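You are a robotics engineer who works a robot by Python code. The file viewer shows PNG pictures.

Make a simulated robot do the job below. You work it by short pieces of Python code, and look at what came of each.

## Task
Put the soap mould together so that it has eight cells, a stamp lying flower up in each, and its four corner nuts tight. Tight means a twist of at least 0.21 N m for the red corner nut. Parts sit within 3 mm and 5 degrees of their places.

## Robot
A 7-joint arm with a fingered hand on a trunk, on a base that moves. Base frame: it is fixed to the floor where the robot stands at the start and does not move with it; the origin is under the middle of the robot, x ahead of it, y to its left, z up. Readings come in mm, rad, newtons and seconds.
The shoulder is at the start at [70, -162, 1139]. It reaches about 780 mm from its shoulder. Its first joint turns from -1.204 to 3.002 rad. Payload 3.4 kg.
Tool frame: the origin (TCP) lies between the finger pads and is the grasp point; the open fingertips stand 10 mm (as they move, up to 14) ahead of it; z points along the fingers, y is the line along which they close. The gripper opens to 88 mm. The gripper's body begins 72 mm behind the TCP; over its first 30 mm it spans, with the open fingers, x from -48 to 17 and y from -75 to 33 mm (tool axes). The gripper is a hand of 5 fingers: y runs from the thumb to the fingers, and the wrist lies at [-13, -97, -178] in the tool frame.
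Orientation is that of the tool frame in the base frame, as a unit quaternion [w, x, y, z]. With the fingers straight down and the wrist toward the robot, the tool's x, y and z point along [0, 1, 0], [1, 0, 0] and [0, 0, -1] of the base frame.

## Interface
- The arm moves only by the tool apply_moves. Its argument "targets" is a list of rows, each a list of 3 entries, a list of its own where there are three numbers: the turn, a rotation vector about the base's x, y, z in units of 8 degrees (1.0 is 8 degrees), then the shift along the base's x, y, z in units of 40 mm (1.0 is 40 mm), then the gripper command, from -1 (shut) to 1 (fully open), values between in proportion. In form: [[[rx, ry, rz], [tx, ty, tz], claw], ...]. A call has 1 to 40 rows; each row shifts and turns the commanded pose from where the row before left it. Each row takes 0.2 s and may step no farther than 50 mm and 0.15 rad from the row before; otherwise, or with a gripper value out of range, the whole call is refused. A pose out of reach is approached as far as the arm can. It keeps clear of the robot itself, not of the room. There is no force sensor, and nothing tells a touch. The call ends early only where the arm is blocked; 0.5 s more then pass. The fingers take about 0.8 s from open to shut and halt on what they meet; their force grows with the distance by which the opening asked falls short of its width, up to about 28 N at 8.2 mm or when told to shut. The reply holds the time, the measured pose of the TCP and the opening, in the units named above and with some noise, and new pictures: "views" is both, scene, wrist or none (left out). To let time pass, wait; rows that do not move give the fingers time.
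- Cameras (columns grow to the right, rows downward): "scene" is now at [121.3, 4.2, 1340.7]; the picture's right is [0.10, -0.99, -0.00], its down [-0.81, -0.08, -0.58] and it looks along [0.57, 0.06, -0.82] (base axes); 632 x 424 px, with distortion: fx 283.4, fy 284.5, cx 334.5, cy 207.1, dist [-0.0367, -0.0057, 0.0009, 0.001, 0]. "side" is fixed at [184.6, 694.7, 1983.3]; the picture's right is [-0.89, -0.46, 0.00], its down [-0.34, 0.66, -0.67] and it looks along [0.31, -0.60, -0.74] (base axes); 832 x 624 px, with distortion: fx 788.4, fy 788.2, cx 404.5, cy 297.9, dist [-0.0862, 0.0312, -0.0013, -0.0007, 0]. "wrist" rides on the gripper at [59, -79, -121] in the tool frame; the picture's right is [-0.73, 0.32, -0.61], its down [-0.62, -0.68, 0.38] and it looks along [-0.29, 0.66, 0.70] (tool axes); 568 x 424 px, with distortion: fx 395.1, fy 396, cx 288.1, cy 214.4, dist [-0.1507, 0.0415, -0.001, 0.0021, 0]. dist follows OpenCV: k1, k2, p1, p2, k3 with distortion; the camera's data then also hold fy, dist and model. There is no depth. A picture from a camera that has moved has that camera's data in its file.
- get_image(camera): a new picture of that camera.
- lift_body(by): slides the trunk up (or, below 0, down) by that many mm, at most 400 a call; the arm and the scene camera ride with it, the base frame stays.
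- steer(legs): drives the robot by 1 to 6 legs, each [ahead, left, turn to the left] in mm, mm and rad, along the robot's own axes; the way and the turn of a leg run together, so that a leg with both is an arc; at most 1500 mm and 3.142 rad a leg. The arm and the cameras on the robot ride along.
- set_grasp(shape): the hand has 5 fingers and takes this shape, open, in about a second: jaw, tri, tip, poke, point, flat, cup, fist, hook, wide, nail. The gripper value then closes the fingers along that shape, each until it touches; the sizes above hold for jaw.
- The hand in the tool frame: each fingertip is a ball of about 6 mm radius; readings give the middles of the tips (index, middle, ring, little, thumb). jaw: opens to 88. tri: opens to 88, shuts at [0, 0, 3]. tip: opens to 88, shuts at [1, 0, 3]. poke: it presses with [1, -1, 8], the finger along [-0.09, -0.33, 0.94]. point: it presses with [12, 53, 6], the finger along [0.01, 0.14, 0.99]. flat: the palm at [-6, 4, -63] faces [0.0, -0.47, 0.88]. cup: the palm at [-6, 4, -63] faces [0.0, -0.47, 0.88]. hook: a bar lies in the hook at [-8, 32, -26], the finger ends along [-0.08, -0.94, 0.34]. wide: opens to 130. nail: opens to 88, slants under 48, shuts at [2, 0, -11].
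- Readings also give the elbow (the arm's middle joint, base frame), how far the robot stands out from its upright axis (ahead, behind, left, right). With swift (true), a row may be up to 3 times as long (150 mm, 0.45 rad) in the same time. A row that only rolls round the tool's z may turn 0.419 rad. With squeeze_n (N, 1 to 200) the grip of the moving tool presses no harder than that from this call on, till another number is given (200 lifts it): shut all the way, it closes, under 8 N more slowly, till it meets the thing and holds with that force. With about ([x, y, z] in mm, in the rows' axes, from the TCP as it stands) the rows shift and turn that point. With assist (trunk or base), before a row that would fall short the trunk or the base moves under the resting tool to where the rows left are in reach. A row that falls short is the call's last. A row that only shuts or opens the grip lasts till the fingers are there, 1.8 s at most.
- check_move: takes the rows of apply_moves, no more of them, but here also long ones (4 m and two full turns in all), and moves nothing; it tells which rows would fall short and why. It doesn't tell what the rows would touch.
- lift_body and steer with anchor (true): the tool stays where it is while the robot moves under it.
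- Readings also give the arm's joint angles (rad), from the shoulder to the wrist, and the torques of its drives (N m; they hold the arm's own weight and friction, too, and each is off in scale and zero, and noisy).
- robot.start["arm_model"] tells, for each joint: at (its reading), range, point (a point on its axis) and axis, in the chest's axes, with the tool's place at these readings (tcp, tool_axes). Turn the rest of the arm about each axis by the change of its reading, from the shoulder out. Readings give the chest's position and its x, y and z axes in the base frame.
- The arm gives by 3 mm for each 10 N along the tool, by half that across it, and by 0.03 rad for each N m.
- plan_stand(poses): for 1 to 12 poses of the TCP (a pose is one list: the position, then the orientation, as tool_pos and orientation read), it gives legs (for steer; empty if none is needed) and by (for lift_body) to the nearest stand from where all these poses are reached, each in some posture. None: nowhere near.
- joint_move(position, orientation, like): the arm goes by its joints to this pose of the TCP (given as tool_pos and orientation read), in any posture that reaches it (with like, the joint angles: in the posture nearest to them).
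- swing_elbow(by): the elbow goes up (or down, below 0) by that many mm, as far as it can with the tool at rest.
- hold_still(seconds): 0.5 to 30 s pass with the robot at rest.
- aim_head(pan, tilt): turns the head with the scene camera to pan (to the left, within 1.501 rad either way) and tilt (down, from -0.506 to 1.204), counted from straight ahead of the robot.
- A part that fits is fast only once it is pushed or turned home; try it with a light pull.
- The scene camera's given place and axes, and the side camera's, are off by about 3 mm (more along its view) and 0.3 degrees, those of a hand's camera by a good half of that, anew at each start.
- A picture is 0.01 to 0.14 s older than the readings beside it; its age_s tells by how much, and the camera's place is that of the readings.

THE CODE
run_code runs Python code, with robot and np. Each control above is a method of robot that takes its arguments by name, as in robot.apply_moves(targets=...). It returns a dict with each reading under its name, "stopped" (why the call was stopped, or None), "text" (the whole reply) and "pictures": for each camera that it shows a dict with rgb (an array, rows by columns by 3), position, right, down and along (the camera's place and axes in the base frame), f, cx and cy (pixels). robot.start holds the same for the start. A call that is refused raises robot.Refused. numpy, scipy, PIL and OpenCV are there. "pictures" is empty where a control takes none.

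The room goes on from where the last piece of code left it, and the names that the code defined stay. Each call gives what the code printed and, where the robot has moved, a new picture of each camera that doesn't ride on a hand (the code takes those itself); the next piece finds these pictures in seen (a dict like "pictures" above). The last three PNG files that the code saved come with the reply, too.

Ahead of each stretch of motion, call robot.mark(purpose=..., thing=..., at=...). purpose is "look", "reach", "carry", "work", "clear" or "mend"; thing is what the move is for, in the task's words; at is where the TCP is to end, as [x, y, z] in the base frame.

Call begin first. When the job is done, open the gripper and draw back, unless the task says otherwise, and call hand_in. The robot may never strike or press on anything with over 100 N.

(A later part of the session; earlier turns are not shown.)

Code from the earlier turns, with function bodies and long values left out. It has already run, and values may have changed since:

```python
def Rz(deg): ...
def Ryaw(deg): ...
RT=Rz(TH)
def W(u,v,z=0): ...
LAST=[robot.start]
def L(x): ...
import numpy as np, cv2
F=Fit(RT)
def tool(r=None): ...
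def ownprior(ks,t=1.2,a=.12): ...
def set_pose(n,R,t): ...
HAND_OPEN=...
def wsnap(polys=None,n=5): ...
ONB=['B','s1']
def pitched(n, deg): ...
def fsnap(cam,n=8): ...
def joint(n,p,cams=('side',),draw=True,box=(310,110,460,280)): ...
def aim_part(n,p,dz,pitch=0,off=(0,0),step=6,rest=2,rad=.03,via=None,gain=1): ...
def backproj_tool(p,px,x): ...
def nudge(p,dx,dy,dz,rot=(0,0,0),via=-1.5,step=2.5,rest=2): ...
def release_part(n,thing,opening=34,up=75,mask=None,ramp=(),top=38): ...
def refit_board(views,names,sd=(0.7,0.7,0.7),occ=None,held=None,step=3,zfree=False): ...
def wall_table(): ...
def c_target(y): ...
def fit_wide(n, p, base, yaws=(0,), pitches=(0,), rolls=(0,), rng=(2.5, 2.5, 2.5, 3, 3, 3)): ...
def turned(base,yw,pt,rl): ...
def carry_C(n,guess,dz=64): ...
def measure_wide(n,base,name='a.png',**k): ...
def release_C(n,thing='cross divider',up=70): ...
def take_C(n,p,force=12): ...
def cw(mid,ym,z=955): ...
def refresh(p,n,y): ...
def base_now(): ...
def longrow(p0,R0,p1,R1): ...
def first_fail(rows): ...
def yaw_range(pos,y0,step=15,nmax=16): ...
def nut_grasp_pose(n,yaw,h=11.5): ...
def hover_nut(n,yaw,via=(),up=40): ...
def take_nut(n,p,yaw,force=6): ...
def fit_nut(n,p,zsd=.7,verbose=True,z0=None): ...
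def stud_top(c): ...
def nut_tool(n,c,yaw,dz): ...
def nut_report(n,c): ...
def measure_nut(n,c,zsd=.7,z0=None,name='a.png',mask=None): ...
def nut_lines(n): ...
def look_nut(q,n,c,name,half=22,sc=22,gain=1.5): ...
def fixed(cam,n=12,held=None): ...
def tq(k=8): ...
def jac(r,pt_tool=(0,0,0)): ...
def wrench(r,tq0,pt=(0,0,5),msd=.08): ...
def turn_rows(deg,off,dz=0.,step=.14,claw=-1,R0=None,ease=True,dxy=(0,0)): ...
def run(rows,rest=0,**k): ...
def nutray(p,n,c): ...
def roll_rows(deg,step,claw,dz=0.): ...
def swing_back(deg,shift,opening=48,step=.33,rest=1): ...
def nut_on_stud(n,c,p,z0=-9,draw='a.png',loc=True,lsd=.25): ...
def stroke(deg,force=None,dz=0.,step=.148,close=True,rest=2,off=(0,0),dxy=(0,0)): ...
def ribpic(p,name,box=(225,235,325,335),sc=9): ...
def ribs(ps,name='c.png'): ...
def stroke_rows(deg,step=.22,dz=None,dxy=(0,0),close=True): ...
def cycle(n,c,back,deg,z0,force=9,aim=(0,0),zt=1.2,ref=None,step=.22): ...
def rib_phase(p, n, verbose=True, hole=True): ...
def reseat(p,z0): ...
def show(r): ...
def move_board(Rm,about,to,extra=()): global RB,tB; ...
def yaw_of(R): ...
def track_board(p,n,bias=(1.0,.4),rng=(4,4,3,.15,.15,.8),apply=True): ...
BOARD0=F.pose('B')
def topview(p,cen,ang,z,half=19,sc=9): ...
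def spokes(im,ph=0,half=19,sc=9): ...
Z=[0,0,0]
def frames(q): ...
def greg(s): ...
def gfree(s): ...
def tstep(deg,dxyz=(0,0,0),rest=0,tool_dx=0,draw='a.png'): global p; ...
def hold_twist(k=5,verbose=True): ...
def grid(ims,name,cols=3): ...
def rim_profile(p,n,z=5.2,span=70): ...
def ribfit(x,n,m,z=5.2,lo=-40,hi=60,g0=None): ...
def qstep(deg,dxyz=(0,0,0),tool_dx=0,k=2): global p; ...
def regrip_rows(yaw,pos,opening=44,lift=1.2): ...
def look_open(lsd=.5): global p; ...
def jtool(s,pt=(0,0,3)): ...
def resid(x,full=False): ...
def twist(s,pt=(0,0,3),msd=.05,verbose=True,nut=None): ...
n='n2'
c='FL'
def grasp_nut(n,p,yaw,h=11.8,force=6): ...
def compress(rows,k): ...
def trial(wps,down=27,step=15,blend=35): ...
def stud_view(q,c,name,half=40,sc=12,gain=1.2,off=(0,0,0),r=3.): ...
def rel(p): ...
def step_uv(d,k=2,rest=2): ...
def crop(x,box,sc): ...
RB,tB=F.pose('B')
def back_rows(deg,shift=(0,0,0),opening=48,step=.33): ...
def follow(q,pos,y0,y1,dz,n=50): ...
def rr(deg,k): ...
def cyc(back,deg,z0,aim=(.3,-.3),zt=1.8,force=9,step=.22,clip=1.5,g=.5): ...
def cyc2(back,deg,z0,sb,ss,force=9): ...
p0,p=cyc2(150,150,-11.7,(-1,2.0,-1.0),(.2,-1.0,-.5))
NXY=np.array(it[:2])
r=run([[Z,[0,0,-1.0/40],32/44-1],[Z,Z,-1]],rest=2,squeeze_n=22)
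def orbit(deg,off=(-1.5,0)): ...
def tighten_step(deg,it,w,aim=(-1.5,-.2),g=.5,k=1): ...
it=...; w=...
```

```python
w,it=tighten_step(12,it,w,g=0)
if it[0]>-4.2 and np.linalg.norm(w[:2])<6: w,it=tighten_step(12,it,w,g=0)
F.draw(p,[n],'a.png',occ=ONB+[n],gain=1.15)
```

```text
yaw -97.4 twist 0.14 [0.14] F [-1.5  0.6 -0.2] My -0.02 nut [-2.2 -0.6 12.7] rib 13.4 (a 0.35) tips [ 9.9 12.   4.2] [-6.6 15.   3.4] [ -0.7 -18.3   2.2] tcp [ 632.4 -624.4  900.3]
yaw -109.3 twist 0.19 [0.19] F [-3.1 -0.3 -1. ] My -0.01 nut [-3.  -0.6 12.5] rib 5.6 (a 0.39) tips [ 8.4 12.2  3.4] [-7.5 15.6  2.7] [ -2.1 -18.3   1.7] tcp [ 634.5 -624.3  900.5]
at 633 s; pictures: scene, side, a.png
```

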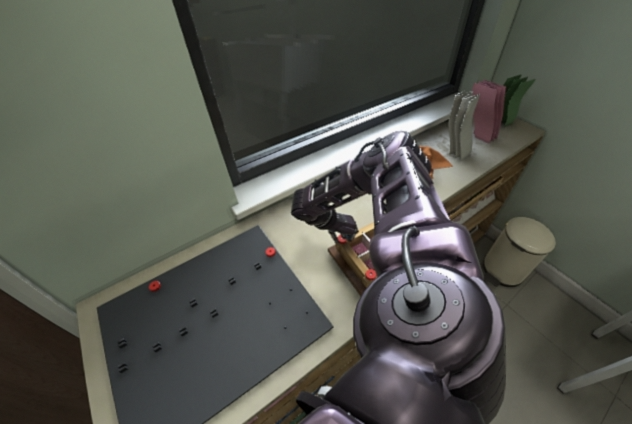

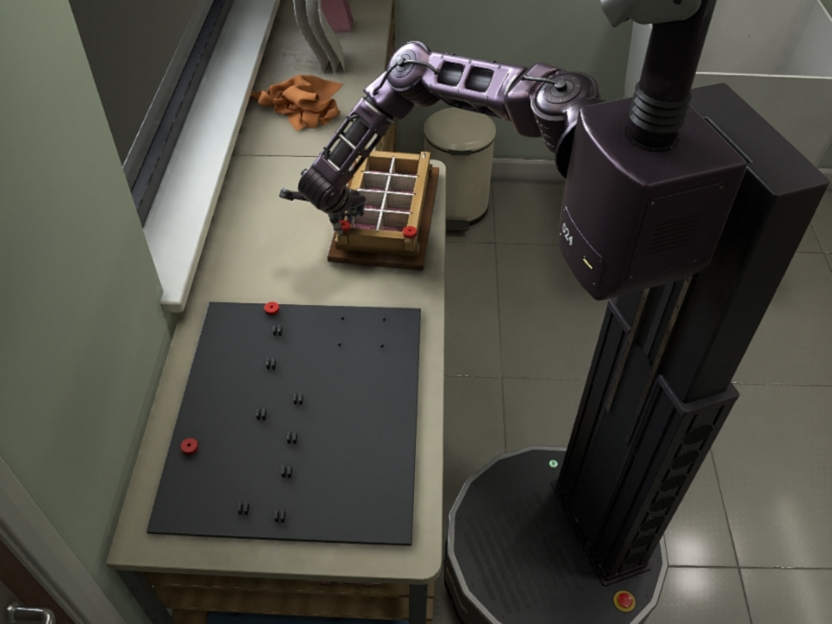

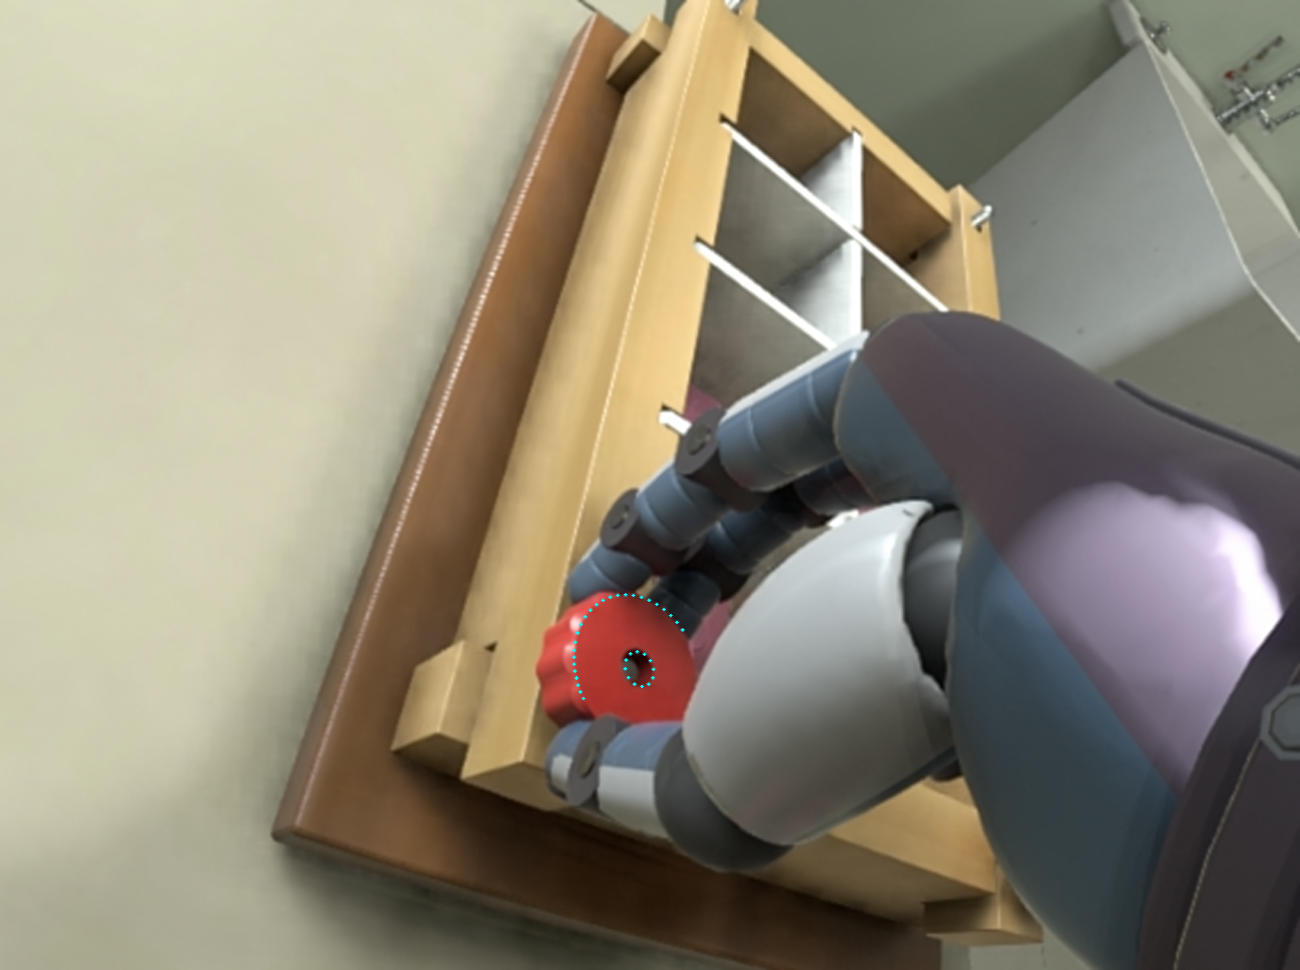

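```python
w,it=tighten_step(10,it,w,g=0)
if it[0]>-4.2 and np.linalg.norm(w[:2])<6: w,it=tighten_step(10,it,w,g=0,k=2)
F.draw(p,[n],'a.png',occ=ONB+[n],gain=1.15)
```

```text
yaw -119.8 twist 0.03 [0.03] F [-3.4 -7.6 -2.9] My 0.02 nut [-6.3 -1.4 12. ] rib 26.9 (a 0.76) tips [6.  5.1 2.4] [-7.   8.4  1. ] [11.7  4.2 -4.6] tcp [ 629.8 -628.4  897.5]
at 634 s; pictures: scene, side, a.png
```

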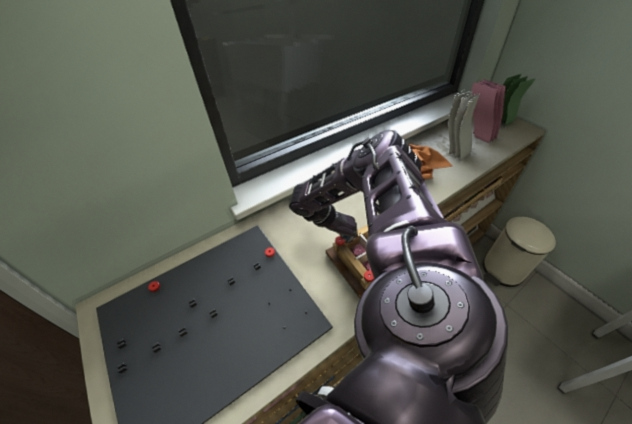

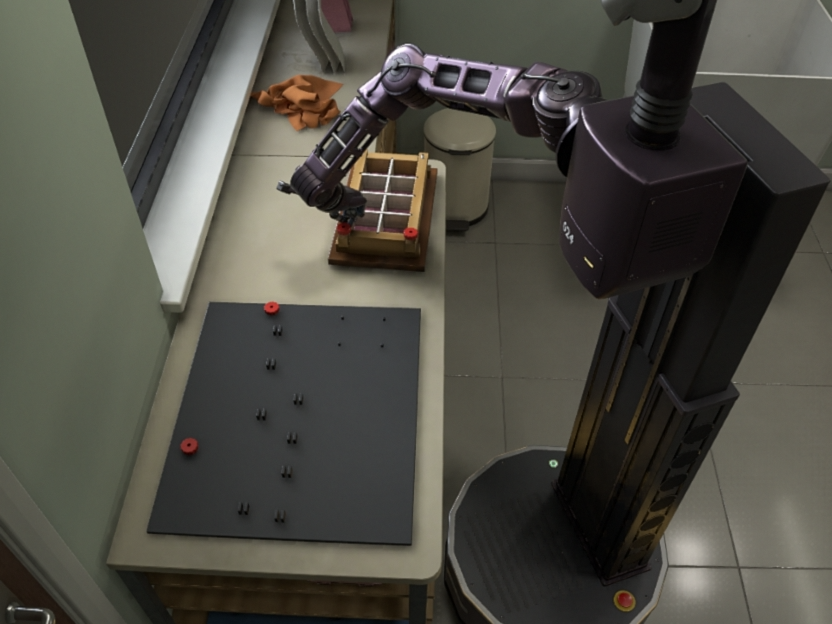

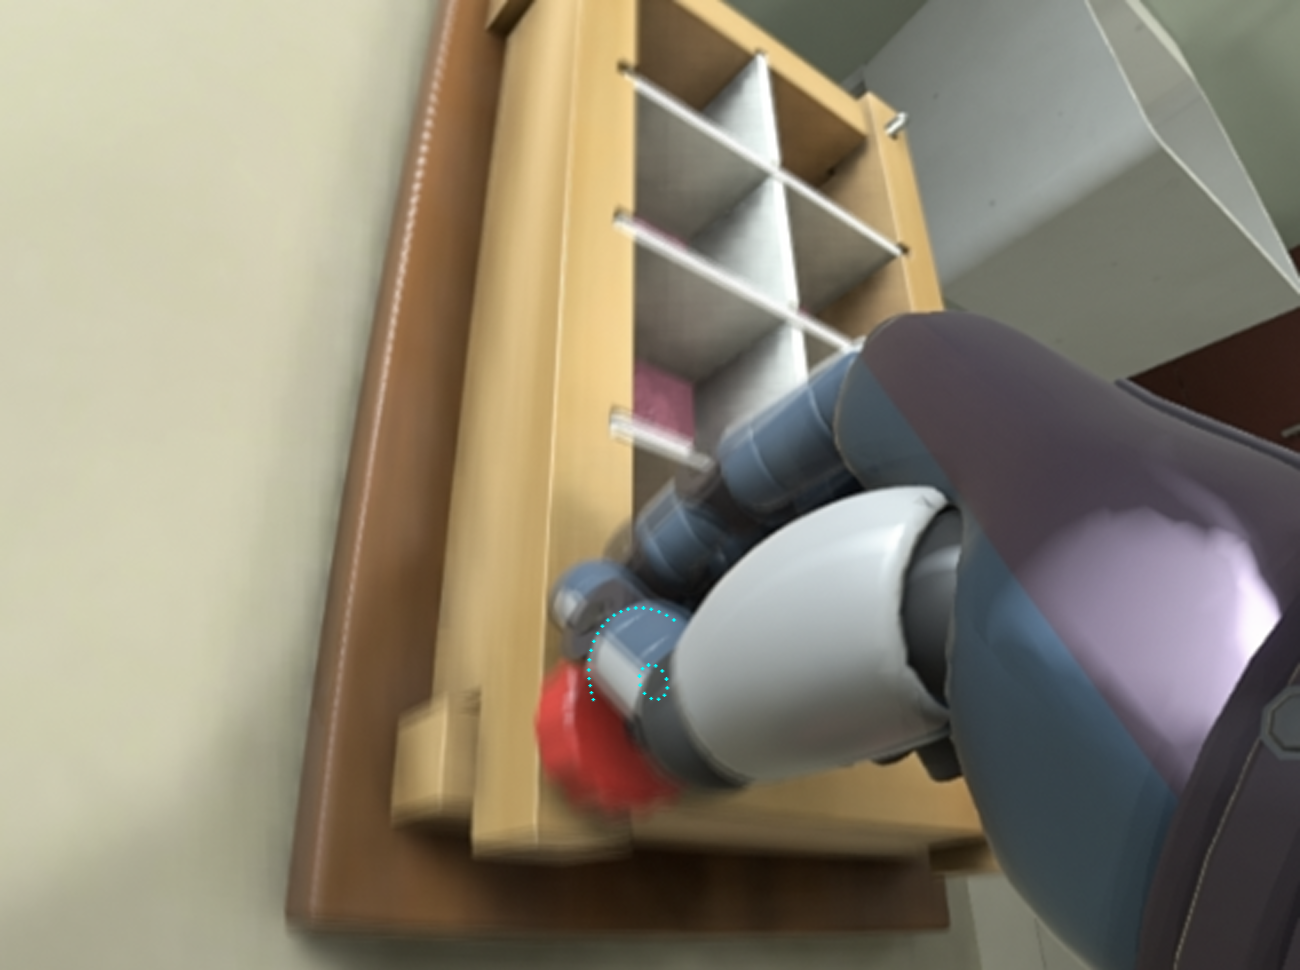

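```python
robot.mark(purpose='mend',thing='corner nut',at=L(W(*(stud_top(c)+[0,0,6]))))
r=run([[Z,[0,0,3/40],20/44-1],[Z,[0,0,3/40],52/44-1]],rest=2); twist(r)
p=wsnap(HAND_OPEN); F.draw(p,ONB,'a.png',occ=ONB,gain=1.15)
```

```text
t 635.6 stop None tcp(uv) [ 632.75 -622.83  907.1 ] rpy [  -0.23   -0.01 -119.57] gap 52.3 base [ 136.54 -274.99] 20.74 chest z 1330.6
   q [1.234, 1.114, -2.033, 1.26, 1.34, -1.379, 2.745] tq [8.07, 2.76, 2.41, -0.56, -0.35, -0.31, 0.04] elbow [ 488.96 -596.44 1268.2 ]
   tips [[8.3, 31.0, 3.1], [-6.4, 31.8, 3.2]] [-0.3, -32.7, 2.2] roll room [0.698, -2.269]
   t 635.6 F [-0.2  0.1 -0.7] M [0.   0.02] TWIST -0.02 +- 0.04 res [ 0.5  1.1 -0.4  1.4 -0.4  0.2  0.3] gap 52.3
at 636 s; pictures: scene, side, a.png
```

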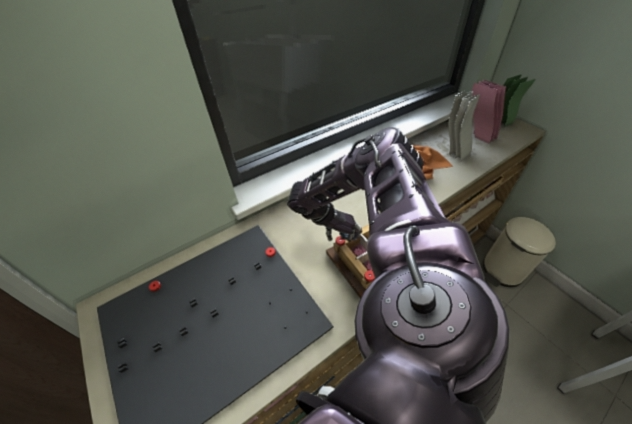

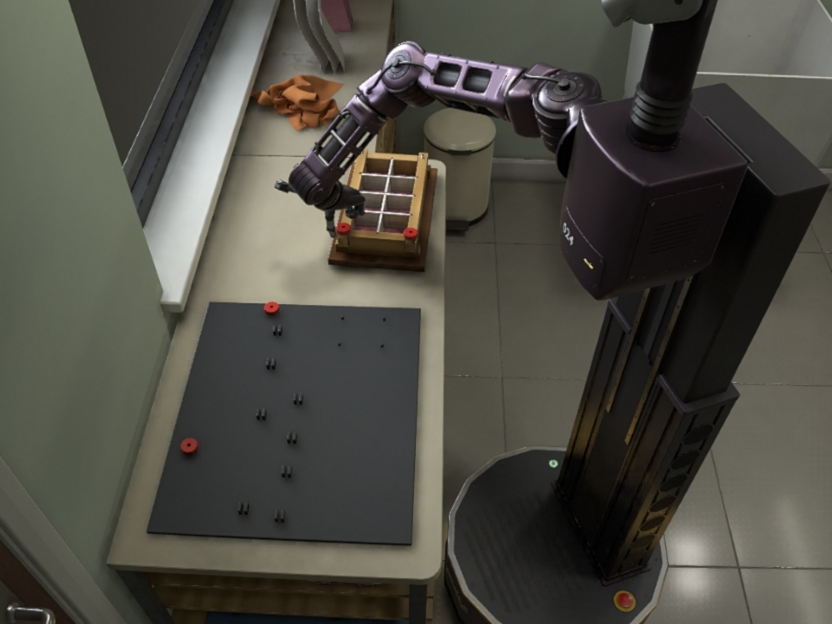

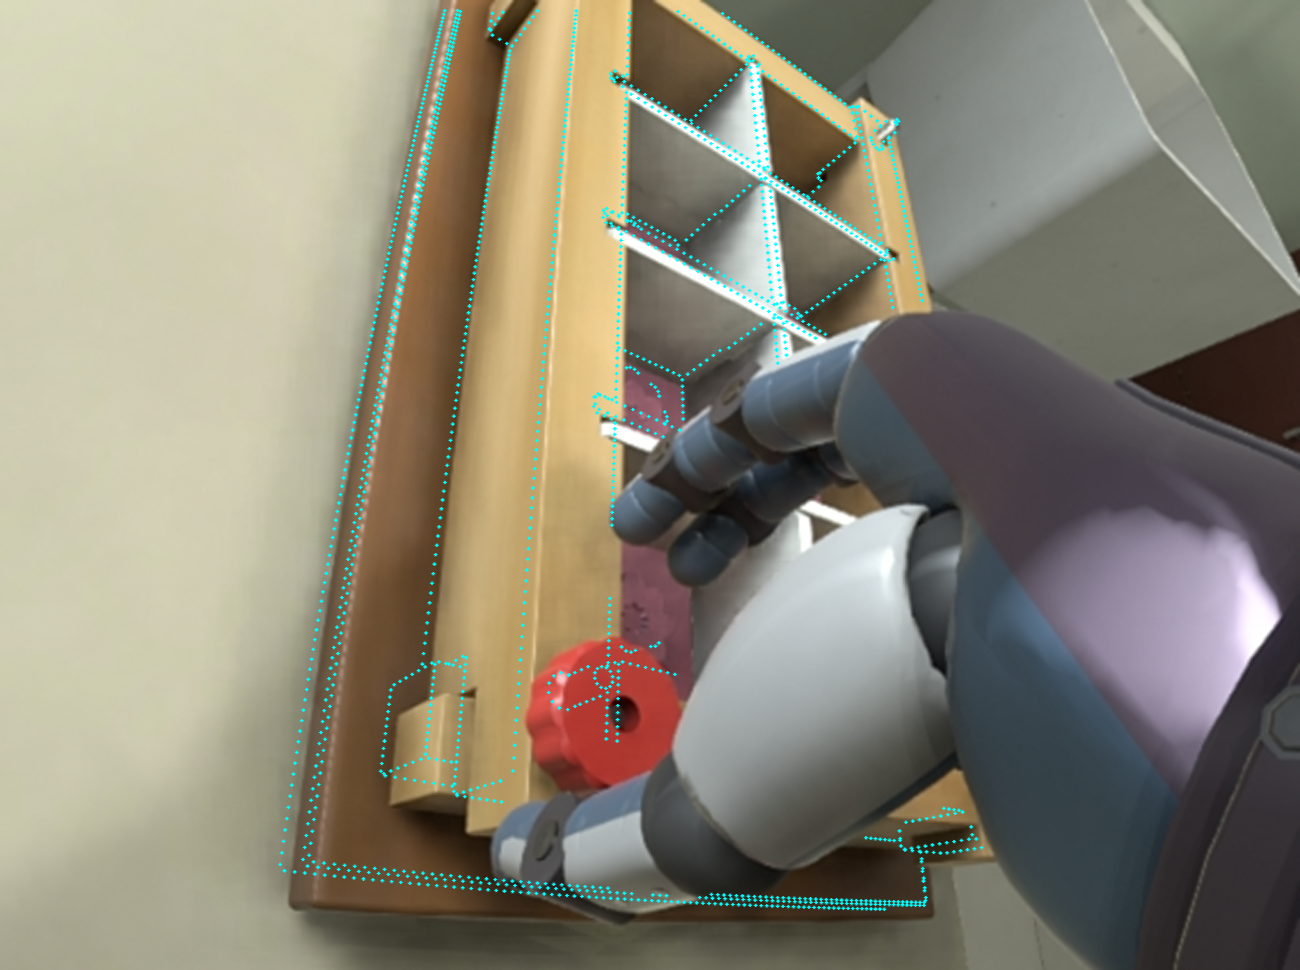

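```python
set_pose(n,np.eye(3),stud_top(c)+[0,0,-12.4])
move_board(Rz(.8),stud_top(c),stud_top(c)+[-2,7,0],extra=[n])
track_board(p,n,bias=(0,0))
qs=fixed('side',held=n)
def refit_all(views,names=('B','L1','L2','S1','S2','D','C1','C2','C3'),occ=None,sd=(1,1,.3),wsd=1.0):
    global RB,tB
    G1=dict(F.G); free=[];pr={}
    for s in names:
        for k,d in zip(('.u','.v','.a'),sd): free.append(s+k); pr[s+k]=(F.G[s+k],d)
    for v in views: free+=v['ks']; pr.update(ownprior(v['ks'],wsd,.08) if v['cam']=='wrist' else ownprior(v['ks'],1.5,.02))
    F.solve([(v,list(ONB),occ or ONB+[n]) for v in views],free,rads=(3,2,1.3),prior=pr,verbose=True,step=3)
    print({s:[round(F.G[s+k]-G1[s+k],2) for k in('.u','.v','.a')] for s in names}); RB,tB=F.pose('B')
refit_all([p,qs])
print('stud',stud_top(c),'board',tB,yaw_of(RB) if False else F.G['B.a'],BOARD0)
nut_on_stud(n,c,p,z0=-12.4,lsd=.5); print(ribfit(p,n,12,lo=-55,hi=55))
```

```text
track [279, 279, 278, 278, 277, 277, 260] med 0.45 board moved at the hand [ 0.5  -0.34  1.9 ] turn 0.09
   side 909 med|r| 0.33 inl 0.78
[-0.68  1.07 -0.39  0.    0.   -0.  ]
   wrist 1368 med|r| 0.23 inl 0.83
   side 595 med|r| 0.30 inl 0.78
{'B': [0.2, 0.37, 0.14], 'L1': [-0.43, 0.51, 0.12], 'L2': [0.71, -0.12, 0.27], 'S1': [-0.65, 0.0, 0.36], 'S2': [-0.46, -0.75, 0.36], 'D': [-0.57, -0.04, -0.22], 'C1': [0.12, 0.35, 0.08], 'C2': [-0.16, -0.5, 0.25], 'C3': [0.49, 3.36, -0.32]}
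stud [ 629.3  -615.28  899.02] board [ 551.97 -737.9   839.22] -4.276688226859577 (array([[ 1.  ,  0.08,  0.  ],
       [-0.08,  1.  ,  0.  ],
       [ 0.  ,  0.  ,  1.  ]]), array([ 554.89, -756.75,  839.22]))
locate [341, 341, 341, 341, 341] n=1021 med 0.23 inl 0.83 [-0.25 -0.39 -1.38  0.1   0.04 -0.03] sd [0.12 0.11 0.15]
   nut [51, 51, 51, 51, 51] n=75 med 0.23 off tip [ -0.61   0.05 -12.64] sd [0.34 0.17 0.45] in tool [-7.72 -5.16 19.83] vtool [ 632.92 -623.49  906.19]
(np.float64(28.050965893916167), np.float64(0.2887749631215014), np.float64(0.1944603811975863))
at 636 s; pictures: a.png
```

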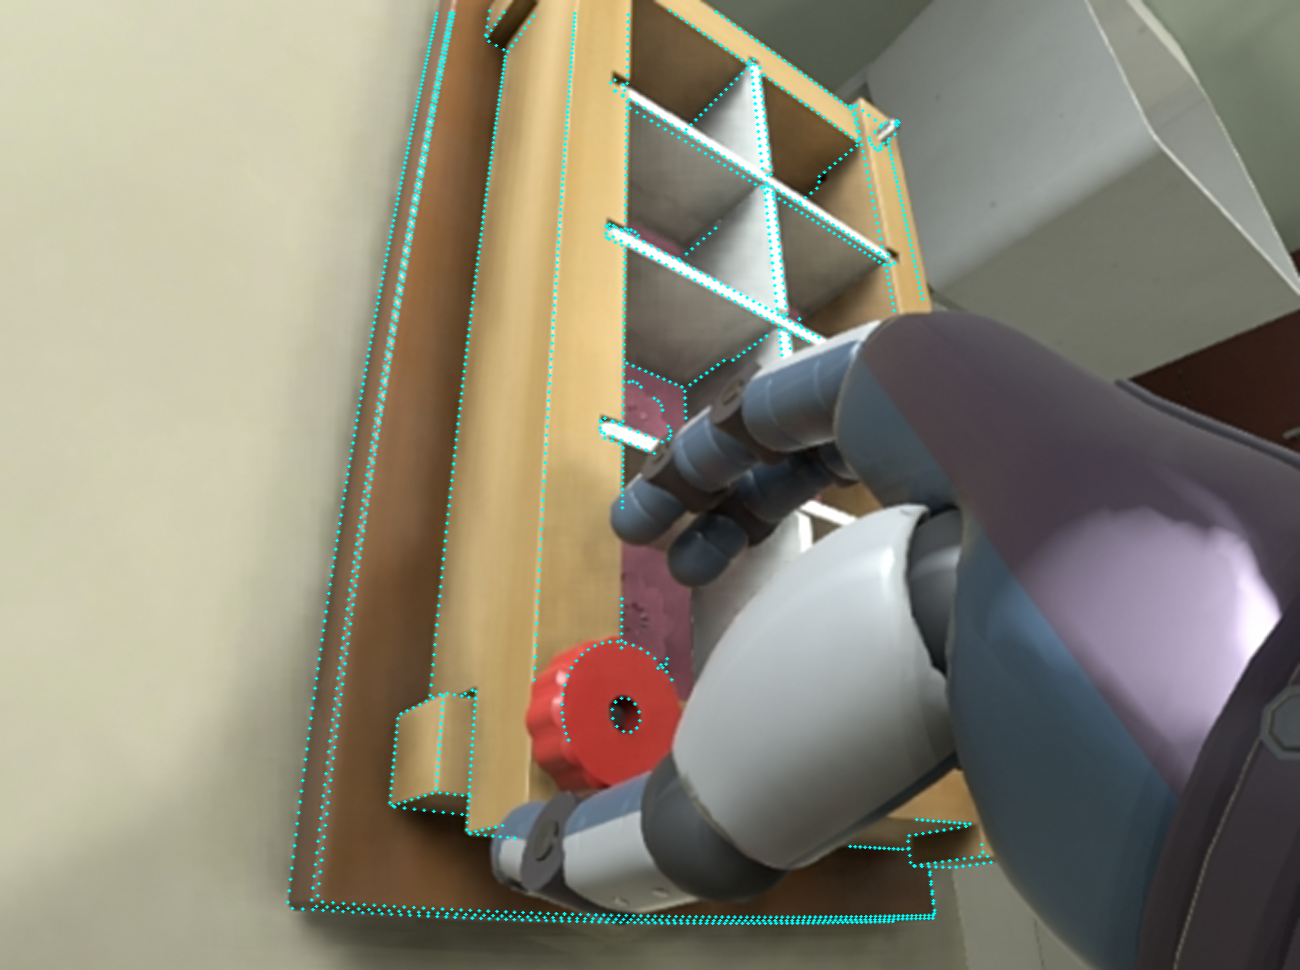

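```python
F.G['C3.v']-=3.36; F.G['C3.u']-=.49; F.G['C3.a']+=.32
Y=-19; R=Ryaw(Y); st=stud_top(c); tgt=st-R@np.array([-.8,0,0])+[.8,-1.5,0]; tgt[2]=901.0
robot.mark(purpose='work',thing='corner nut',at=L(W(*tgt)))
t0,R0=tool(); d=tgt-t0
rows=[[[0,0,.5],(RT@np.r_[d[:2]*.5,0]/40).tolist(),48/44-1],[[0,0,1.],(RT@np.r_[d[:2]*.5,0]/40).tolist(),48/44-1]]
left=Y-yaw_of(R0)-12-8-6; rows+=[[[0,0,left/4/8],Z,46/44-1]]*4+[[[0,0,1.],[0,0,d[2]*.6/40],44/44-1],[[0,0,.75],[0,0,d[2]*.4/40],44/44-1]]
r=run(rows,rest=2); twist(r); it=look_open(); print(tool()[0],yaw_of(tool()[1]))
```

```text
t 637.8 stop None tcp(uv) [ 628.82 -618.01  899.8 ] rpy [ -0.38   0.43 -18.62] gap 44.0 base [ 136.5  -275.08] 20.74 chest z 1333.0
   q [1.145, 1.473, -2.122, 1.686, 0.157, -0.595, 2.033] tq [4.51, 3.48, 2.81, -0.24, -0.23, -0.08, 0.08] elbow [ 405.45 -668.41 1299.3 ]
   tips [[8.2, 28.0, 3.0], [-7.3, 27.9, 3.0]] [-0.5, -29.1, 3.1] roll room [2.618, -0.524]
   t 637.8 F [0.1 0.2 0. ] M [0.02 0.02] TWIST 0.05 +- 0.04 res [ 0.9  0.7 -0.2 -0.7  0.5  0.8 -0.2] gap 44.0
locate [119, 119, 119, 119, 113] n=414 med 0.32 inl 0.76 [-0.54  1.39 -0.69 -0.09 -0.01 -0.21] sd [0.23 0.12 0.15]
   nut [60, 60, 60, 60, 60] n=94 med 0.16 off tip [  0.22  -0.43 -12.47] sd [0.19 0.28 0.4 ] in tool [ 1.99  0.27 13.11] vtool [ 628.68 -617.47  899.68]
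   ribs open [2.06 0.28 0.25]
[ 628.82 -618.01  899.8 ] -18.615917174130796
at 638 s; pictures: scene, side
```

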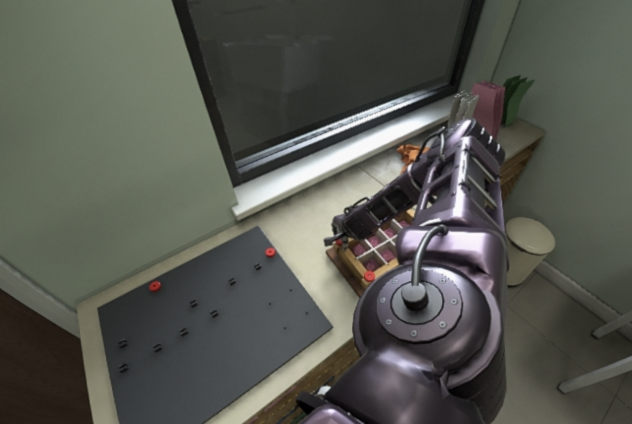

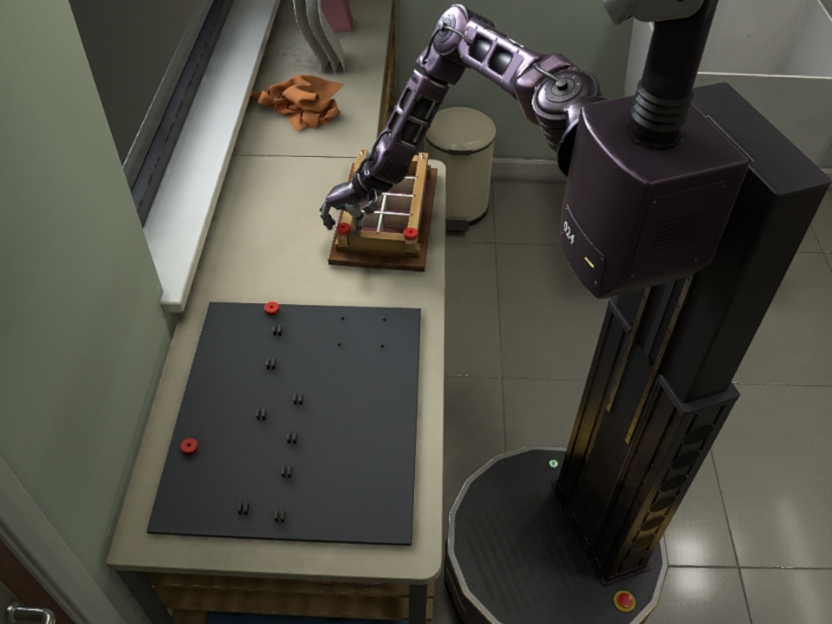

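```python
R=tool()[1]; sh=R@np.array([2.0,.2,0])+[0,0,-.7]
r=run([[Z,(RT@sh/40).tolist(),34/44-1],[Z,Z,-1]],rest=2,squeeze_n=23); w=twist(r)
NXY[:]=(0,0); w,it=qstep(12,k=1)
```

```text
t 639.6 stop None tcp(uv) [ 631.12 -615.22  898.4 ] rpy [ -0.31   0.34 -18.78] gap 16.3 base [ 136.5  -275.08] 20.74 chest z 1333.0
   q [1.14, 1.464, -2.121, 1.684, 0.155, -0.599, 2.042] tq [4.62, 4.05, 3.05, -1.09, -0.39, -0.32, 0.05] elbow [ 408.31 -666.77 1295.6 ]
   tips [[7.8, 14.9, 2.6], [-8.2, 13.6, 3.1]] [-0.5, -16.8, 2.4] roll room [2.443, -0.524]
   t 639.6 F [-1.   1.3 -0.8] M [0.01 0.01] TWIST 0.04 +- 0.04 res [ 0.   0.6  0.3 -0.6  0.5  0.7 -0.2] gap 16.3
yaw -30.6 twist 0.15 [0.15] F [-1.   1.5 -2.4] My -0.02 nut [-2.3 -1.1 12.2] rib 0.5 (a 0.23) tips [ 7.9 13.   3.2] [-8.2 13.6  3.1] [ -4.1 -17.3   2.5] tcp [ 632.4 -615.8  897.9]
at 640 s; pictures: scene, side
```

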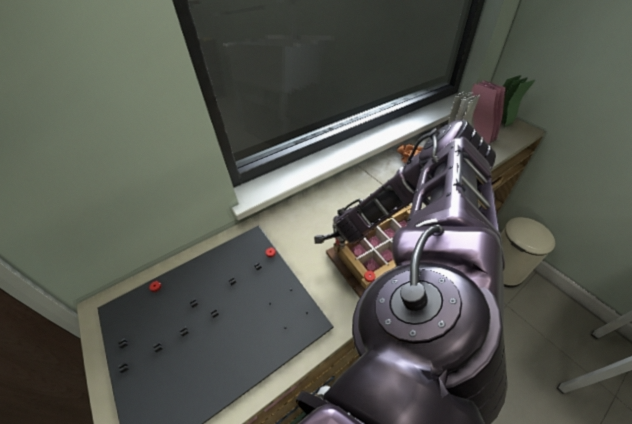

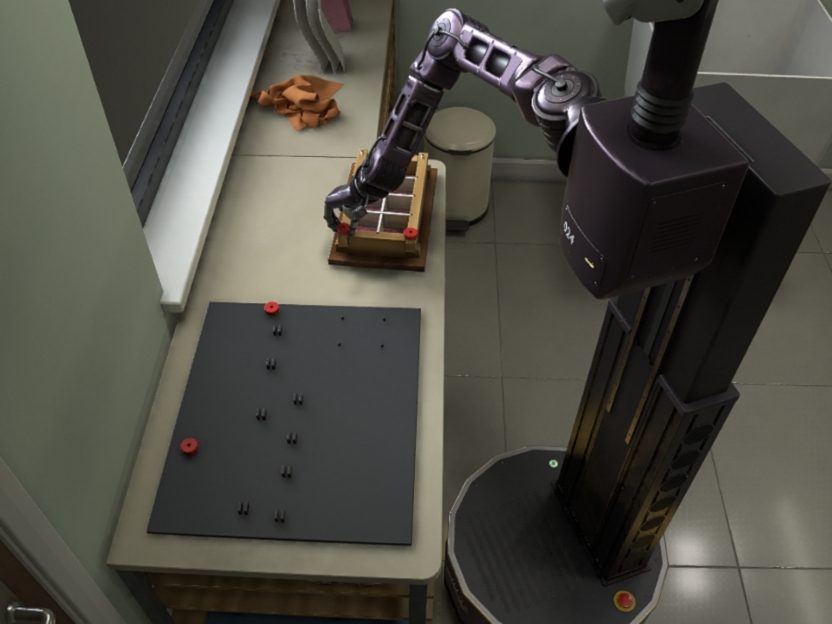

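```python
def safe(w,it):
    f=np.array(LAST[0]['fingertips']); return f[4][0]-it[0]<1.0 and np.linalg.norm(w[:2])<6 and it[0]>-4
R=tool()[1]
w,it=qstep(7,dxyz=R@np.array([-.4,-.4,0])+[0,0,.3],k=1)
if safe(w,it): w,it=qstep(7,tool_dx=-.3,k=1)
F.draw(p,[n],'a.png',occ=ONB+[n],gain=1.15)
```

```text
yaw -37.6 twist 0.13 [0.13] F [ 0.4  1.2 -1.3] My -0.01 nut [-1.2 -0.9 12.5] rib 0.2 (a 0.30) tips [ 7.9 13.   3.2] [-8.2 13.2  2.6] [ -4.6 -18.4   1.8] tcp [ 629.7 -616.   898.8]
yaw -44.7 twist 0.21 [0.21] F [ 1.5  1.  -0.5] My -0.03 nut [-0.8 -1.2 11.7] rib 27.8 (a 0.34) tips [ 7.9 13.   3.2] [-8.2 13.2  2.6] [ -4.7 -16.8   1.5] tcp [ 629.4 -616.   898.8]
at 642 s; pictures: scene, side, a.png
```

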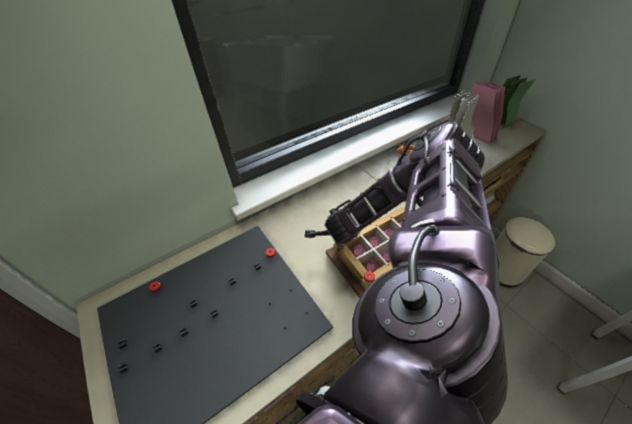

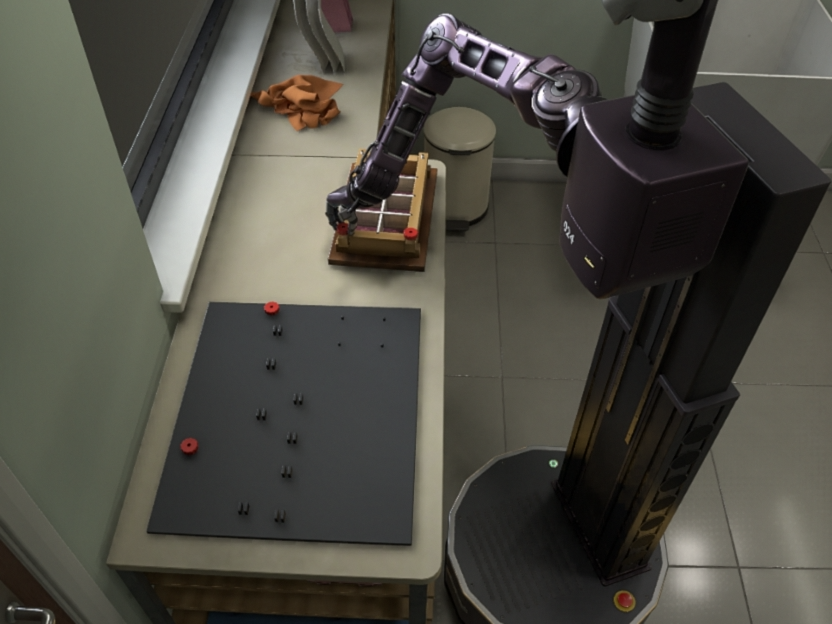

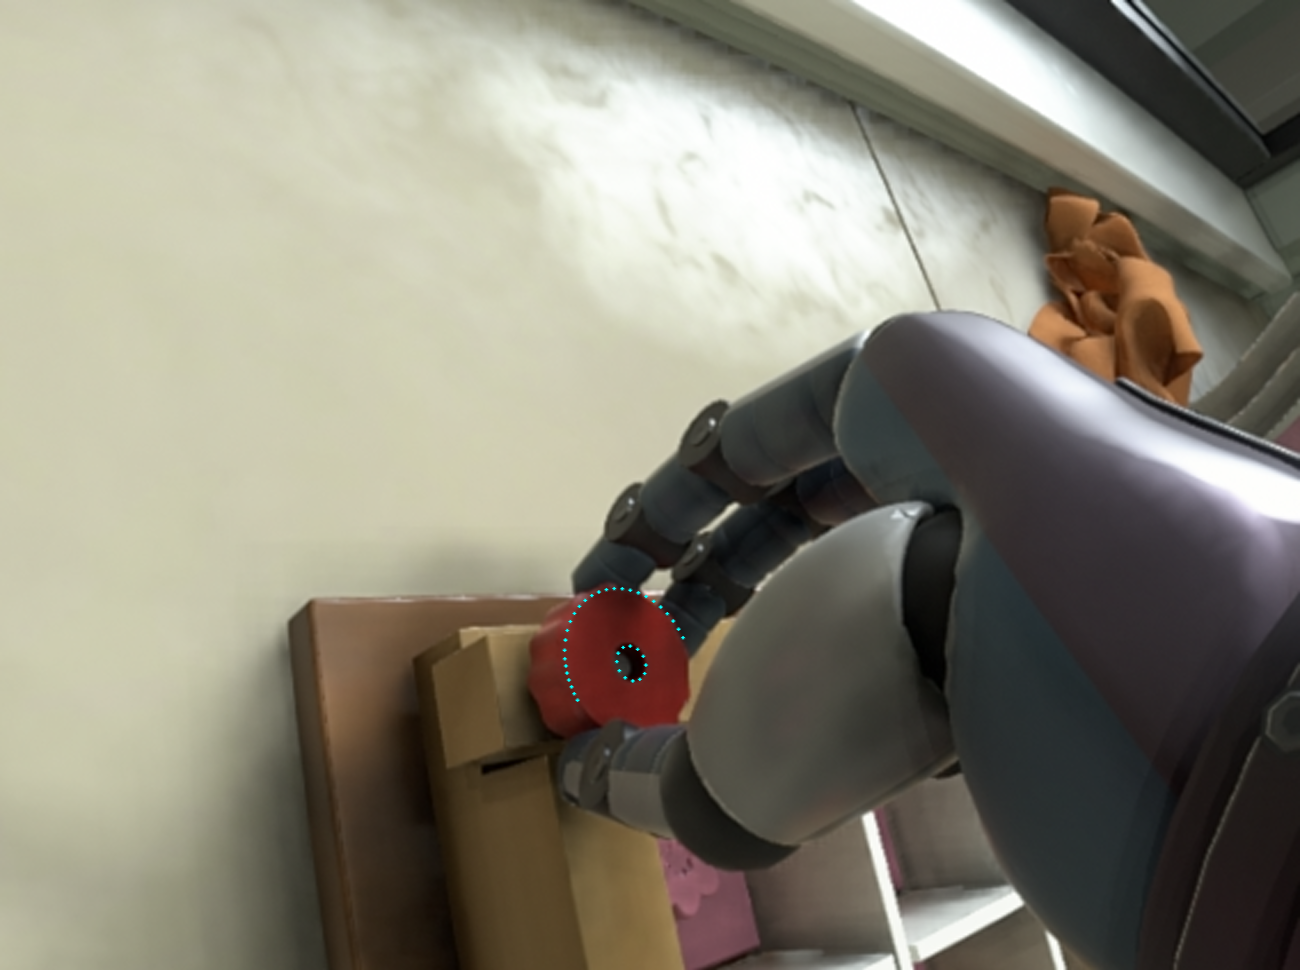

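```python
for i in range(3):
    w,it=qstep(7,tool_dx=float(np.clip(-.1*w[0],-.4,.4)),k=1)
    if not safe(w,it) or w[5]>.3: break
F.draw(p,[n],'a.png',occ=ONB+[n],gain=1.15)
```

```text
yaw -51.8 twist 0.14 [0.14] F [ 2.  -1.6 -1.7] My 0.01 nut [-0.1 -1.1 11.5] rib 16.8 (a 0.29) tips [ 7.2 13.9  3.1] [-8.2 13.2  2.6] [ -3.1 -16.3   2.1] tcp [ 630.4 -617.3  899.3]
yaw -58.9 twist 0.03 [0.03] F [ 8.2 -0.3 -0.5] My -0.03 nut [ 4.1 -1.6 11.1] rib 10.9 (a 0.21) tips [14.6 13.3  2.7] [-7.5  8.7  2.1] [ -0.1 -16.6   2. ] tcp [ 626.3 -619.   898.6]
at 643 s; pictures: scene, side, a.png
```

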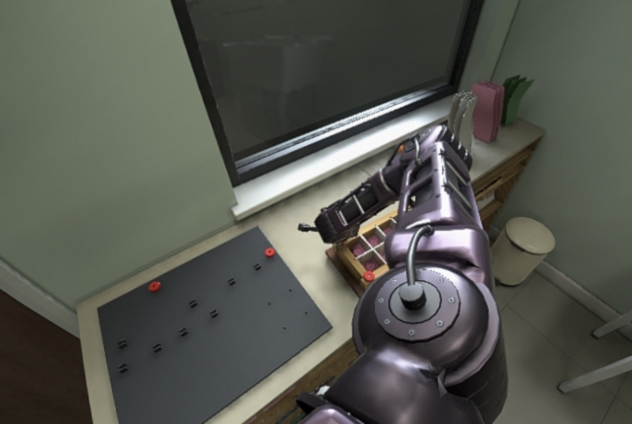

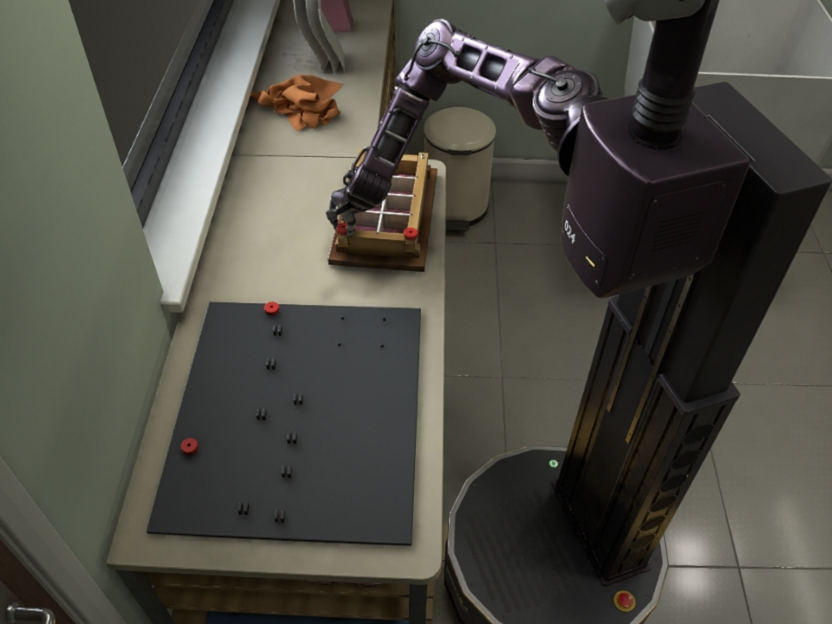

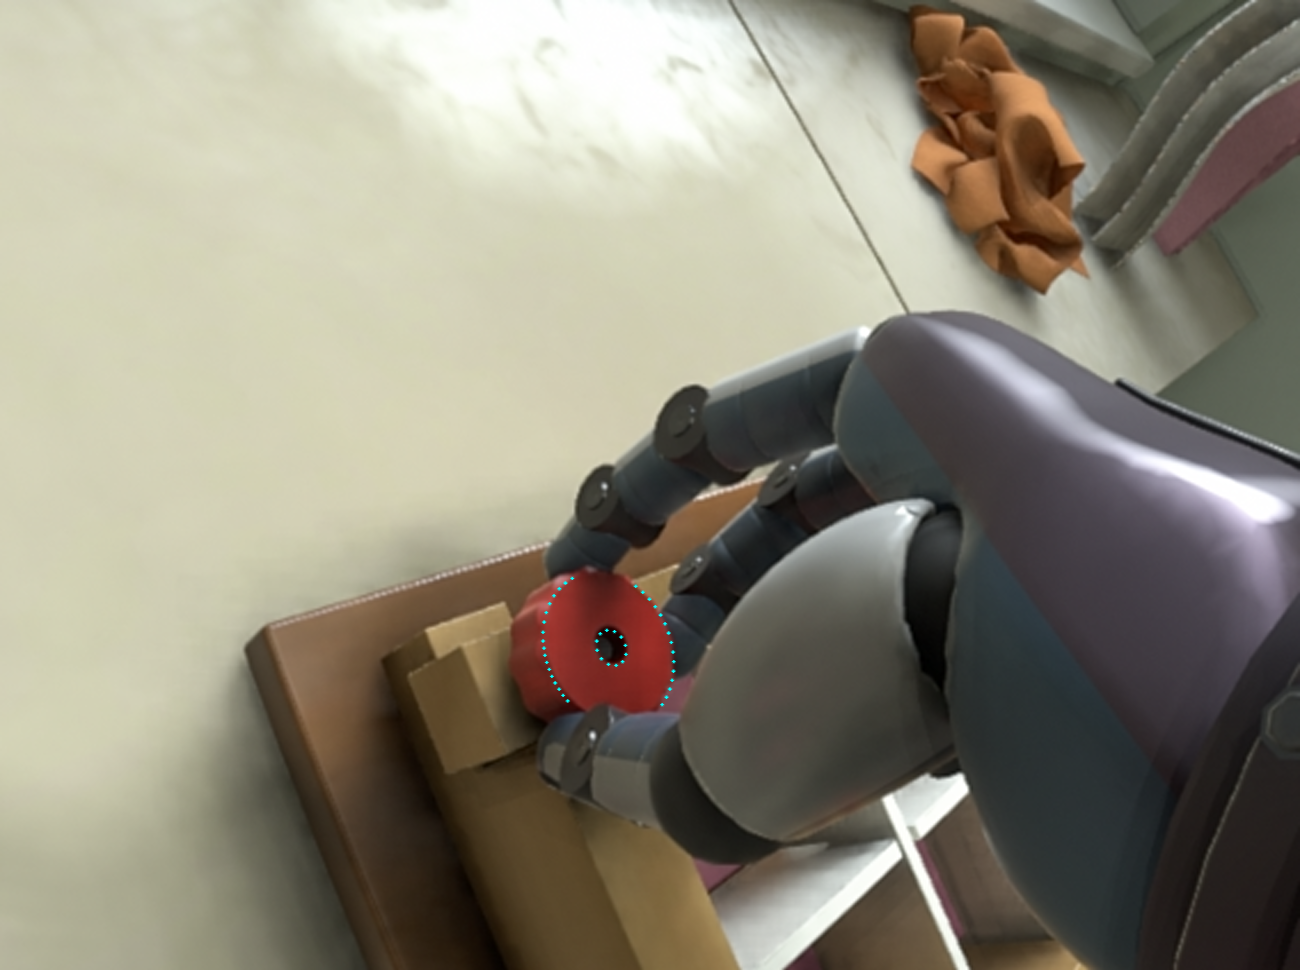

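```python
tgt=np.array([630.6,-616.0,900.2])
rows=[[Z,Z,40/44-1]]; r=run(rows); t0=tool()[0]
r=run(regrip_rows(-19,tgt,lift=1.2),rest=2); twist(r)
p=wsnap(HAND_OPEN); track_board(p,n,bias=(.3,-1.2),apply=False); it=look_open(); print(tool()[0],yaw_of(tool()[1]))
```

```text
t 644.8 stop None tcp(uv) [ 630.05 -615.38  899.2 ] rpy [ -0.16  -0.05 -58.89] gap 40.3 base [ 136.5  -275.08] 20.74 chest z 1332.9
   q [1.119, 1.333, -2.011, 1.681, 0.578, -1.079, 2.346] tq [5.44, 3.55, 2.85, 0.08, -0.43, -0.16, 0.07] elbow [ 438.44 -644.66 1280.  ]
   tips [[8.9, 26.2, 3.2], [-7.0, 25.5, 4.4]] [-0.8, -27.2, 3.1] roll room [1.92, -1.222]
t 646.7 stop None tcp(uv) [ 630.07 -616.05  901.4 ] rpy [ -0.39   0.26 -18.94] gap 43.2 base [ 136.5  -275.08] 20.74 chest z 1332.9
   q [1.059, 1.477, -2.025, 1.693, 0.171, -0.607, 2.014] tq [4.45, 4.32, 2.94, -0.34, -0.25, -0.03, -0.01] elbow [ 404.9  -668.16 1295.7 ]
   tips [[6.5, 28.0, 2.8], [-6.4, 27.8, 3.9]] [-0.6, -29.2, 1.7] roll room [2.618, -0.524]
   t 646.7 F [-0.2  0.1 -0.4] M [0.04 0.02] TWIST -0.05 +- 0.04 res [ 0.8  1.1  0.6 -1.5  1.7  1.5 -0.7] gap 43.2
track [124, 123, 123, 123, 123, 107, 96] med 0.36 board moved at the hand [ 2.08 -0.69  0.97] turn 0.74
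locate [123, 123, 123, 123, 103] n=383 med 0.31 inl 0.81 [-1.55  0.03 -1.3  -0.1   0.03 -0.07] sd [0.26 0.12 0.17]
   nut [61, 61, 61, 61, 61] n=92 med 0.15 off tip [  0.36  -0.46 -12.74] sd [0.18 0.26 0.37] in tool [ 1.04  0.74 14.1 ] vtool [ 628.65 -616.42  900.39]
   ribs open [12.44  0.2   0.23]
[ 630.07 -616.05  901.4 ] -18.939032109451755
at 647 s; pictures: scene, side
```

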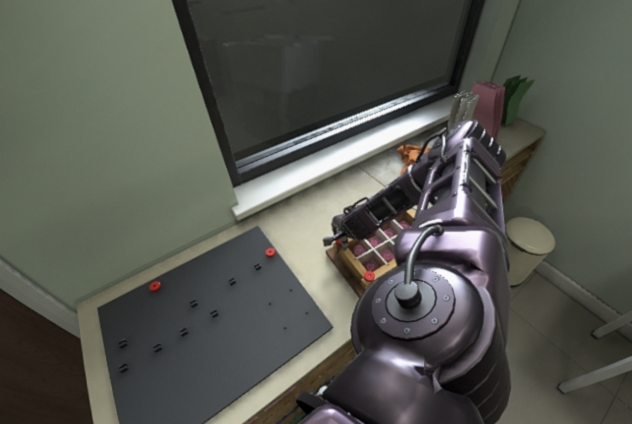

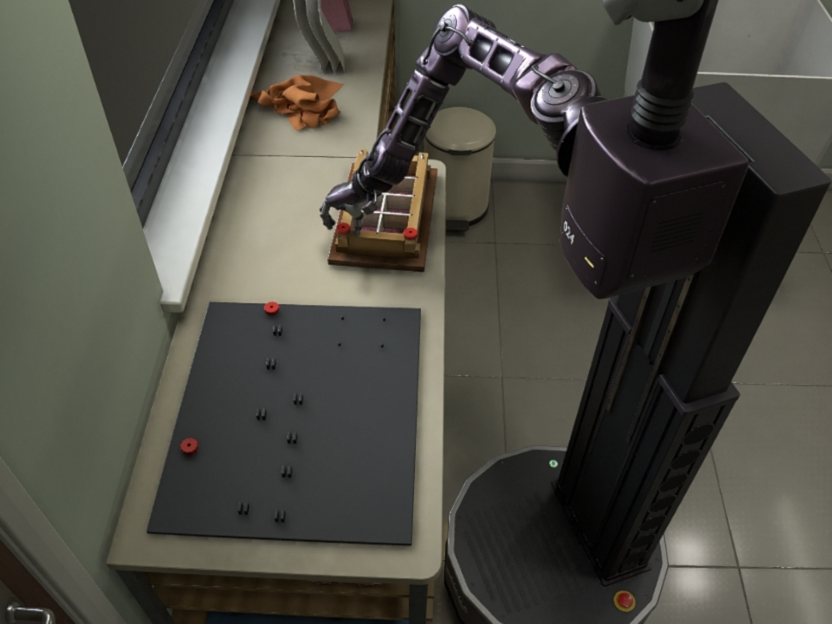

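```python
R=tool()[1]; sh=R@np.array([2.2,.6,0])+[0,0,-1.7]
r=run([[Z,(RT@sh/40).tolist(),38/44-1]],rest=2); twist(r); it=look_open()
```

```text
t 647.8 stop None tcp(uv) [ 631.75 -615.29  898.3 ] rpy [ -0.39   0.26 -19.1 ] gap 37.9 base [ 136.5  -275.08] 20.74 chest z 1332.9
   q [1.056, 1.466, -2.025, 1.686, 0.168, -0.611, 2.023] tq [4.23, 3.95, 2.74, 0.15, -0.31, -0.13, 0.03] elbow [ 407.79 -669.07 1296.3 ]
   tips [[7.4, 25.4, 3.1], [-6.7, 25.4, 2.7]] [0.1, -26.0, 2.6] roll room [2.443, -0.524]
   t 647.8 F [-0.2 -0.5 -0.7] M [-0.   -0.01] TWIST 0.01 +- 0.04 res [ 0.2 -0.3 -0.1  0.2 -0.  -0.3 -0. ] gap 37.9
locate [128, 127, 126, 126, 119] n=382 med 0.30 inl 0.79 [-1.22 -0.01 -1.04 -0.1   0.04 -0.02] sd [0.25 0.11 0.15]
   nut [47, 47, 47, 47, 47] n=78 med 0.19 off tip [  0.22  -0.41 -12.43] sd [0.22 0.32 0.48] in tool [-1.22 -0.12 11.69] vtool [ 630.08 -614.54  898.27]
   ribs open [13.18  0.22  0.29]
at 648 s; pictures: scene, side
```

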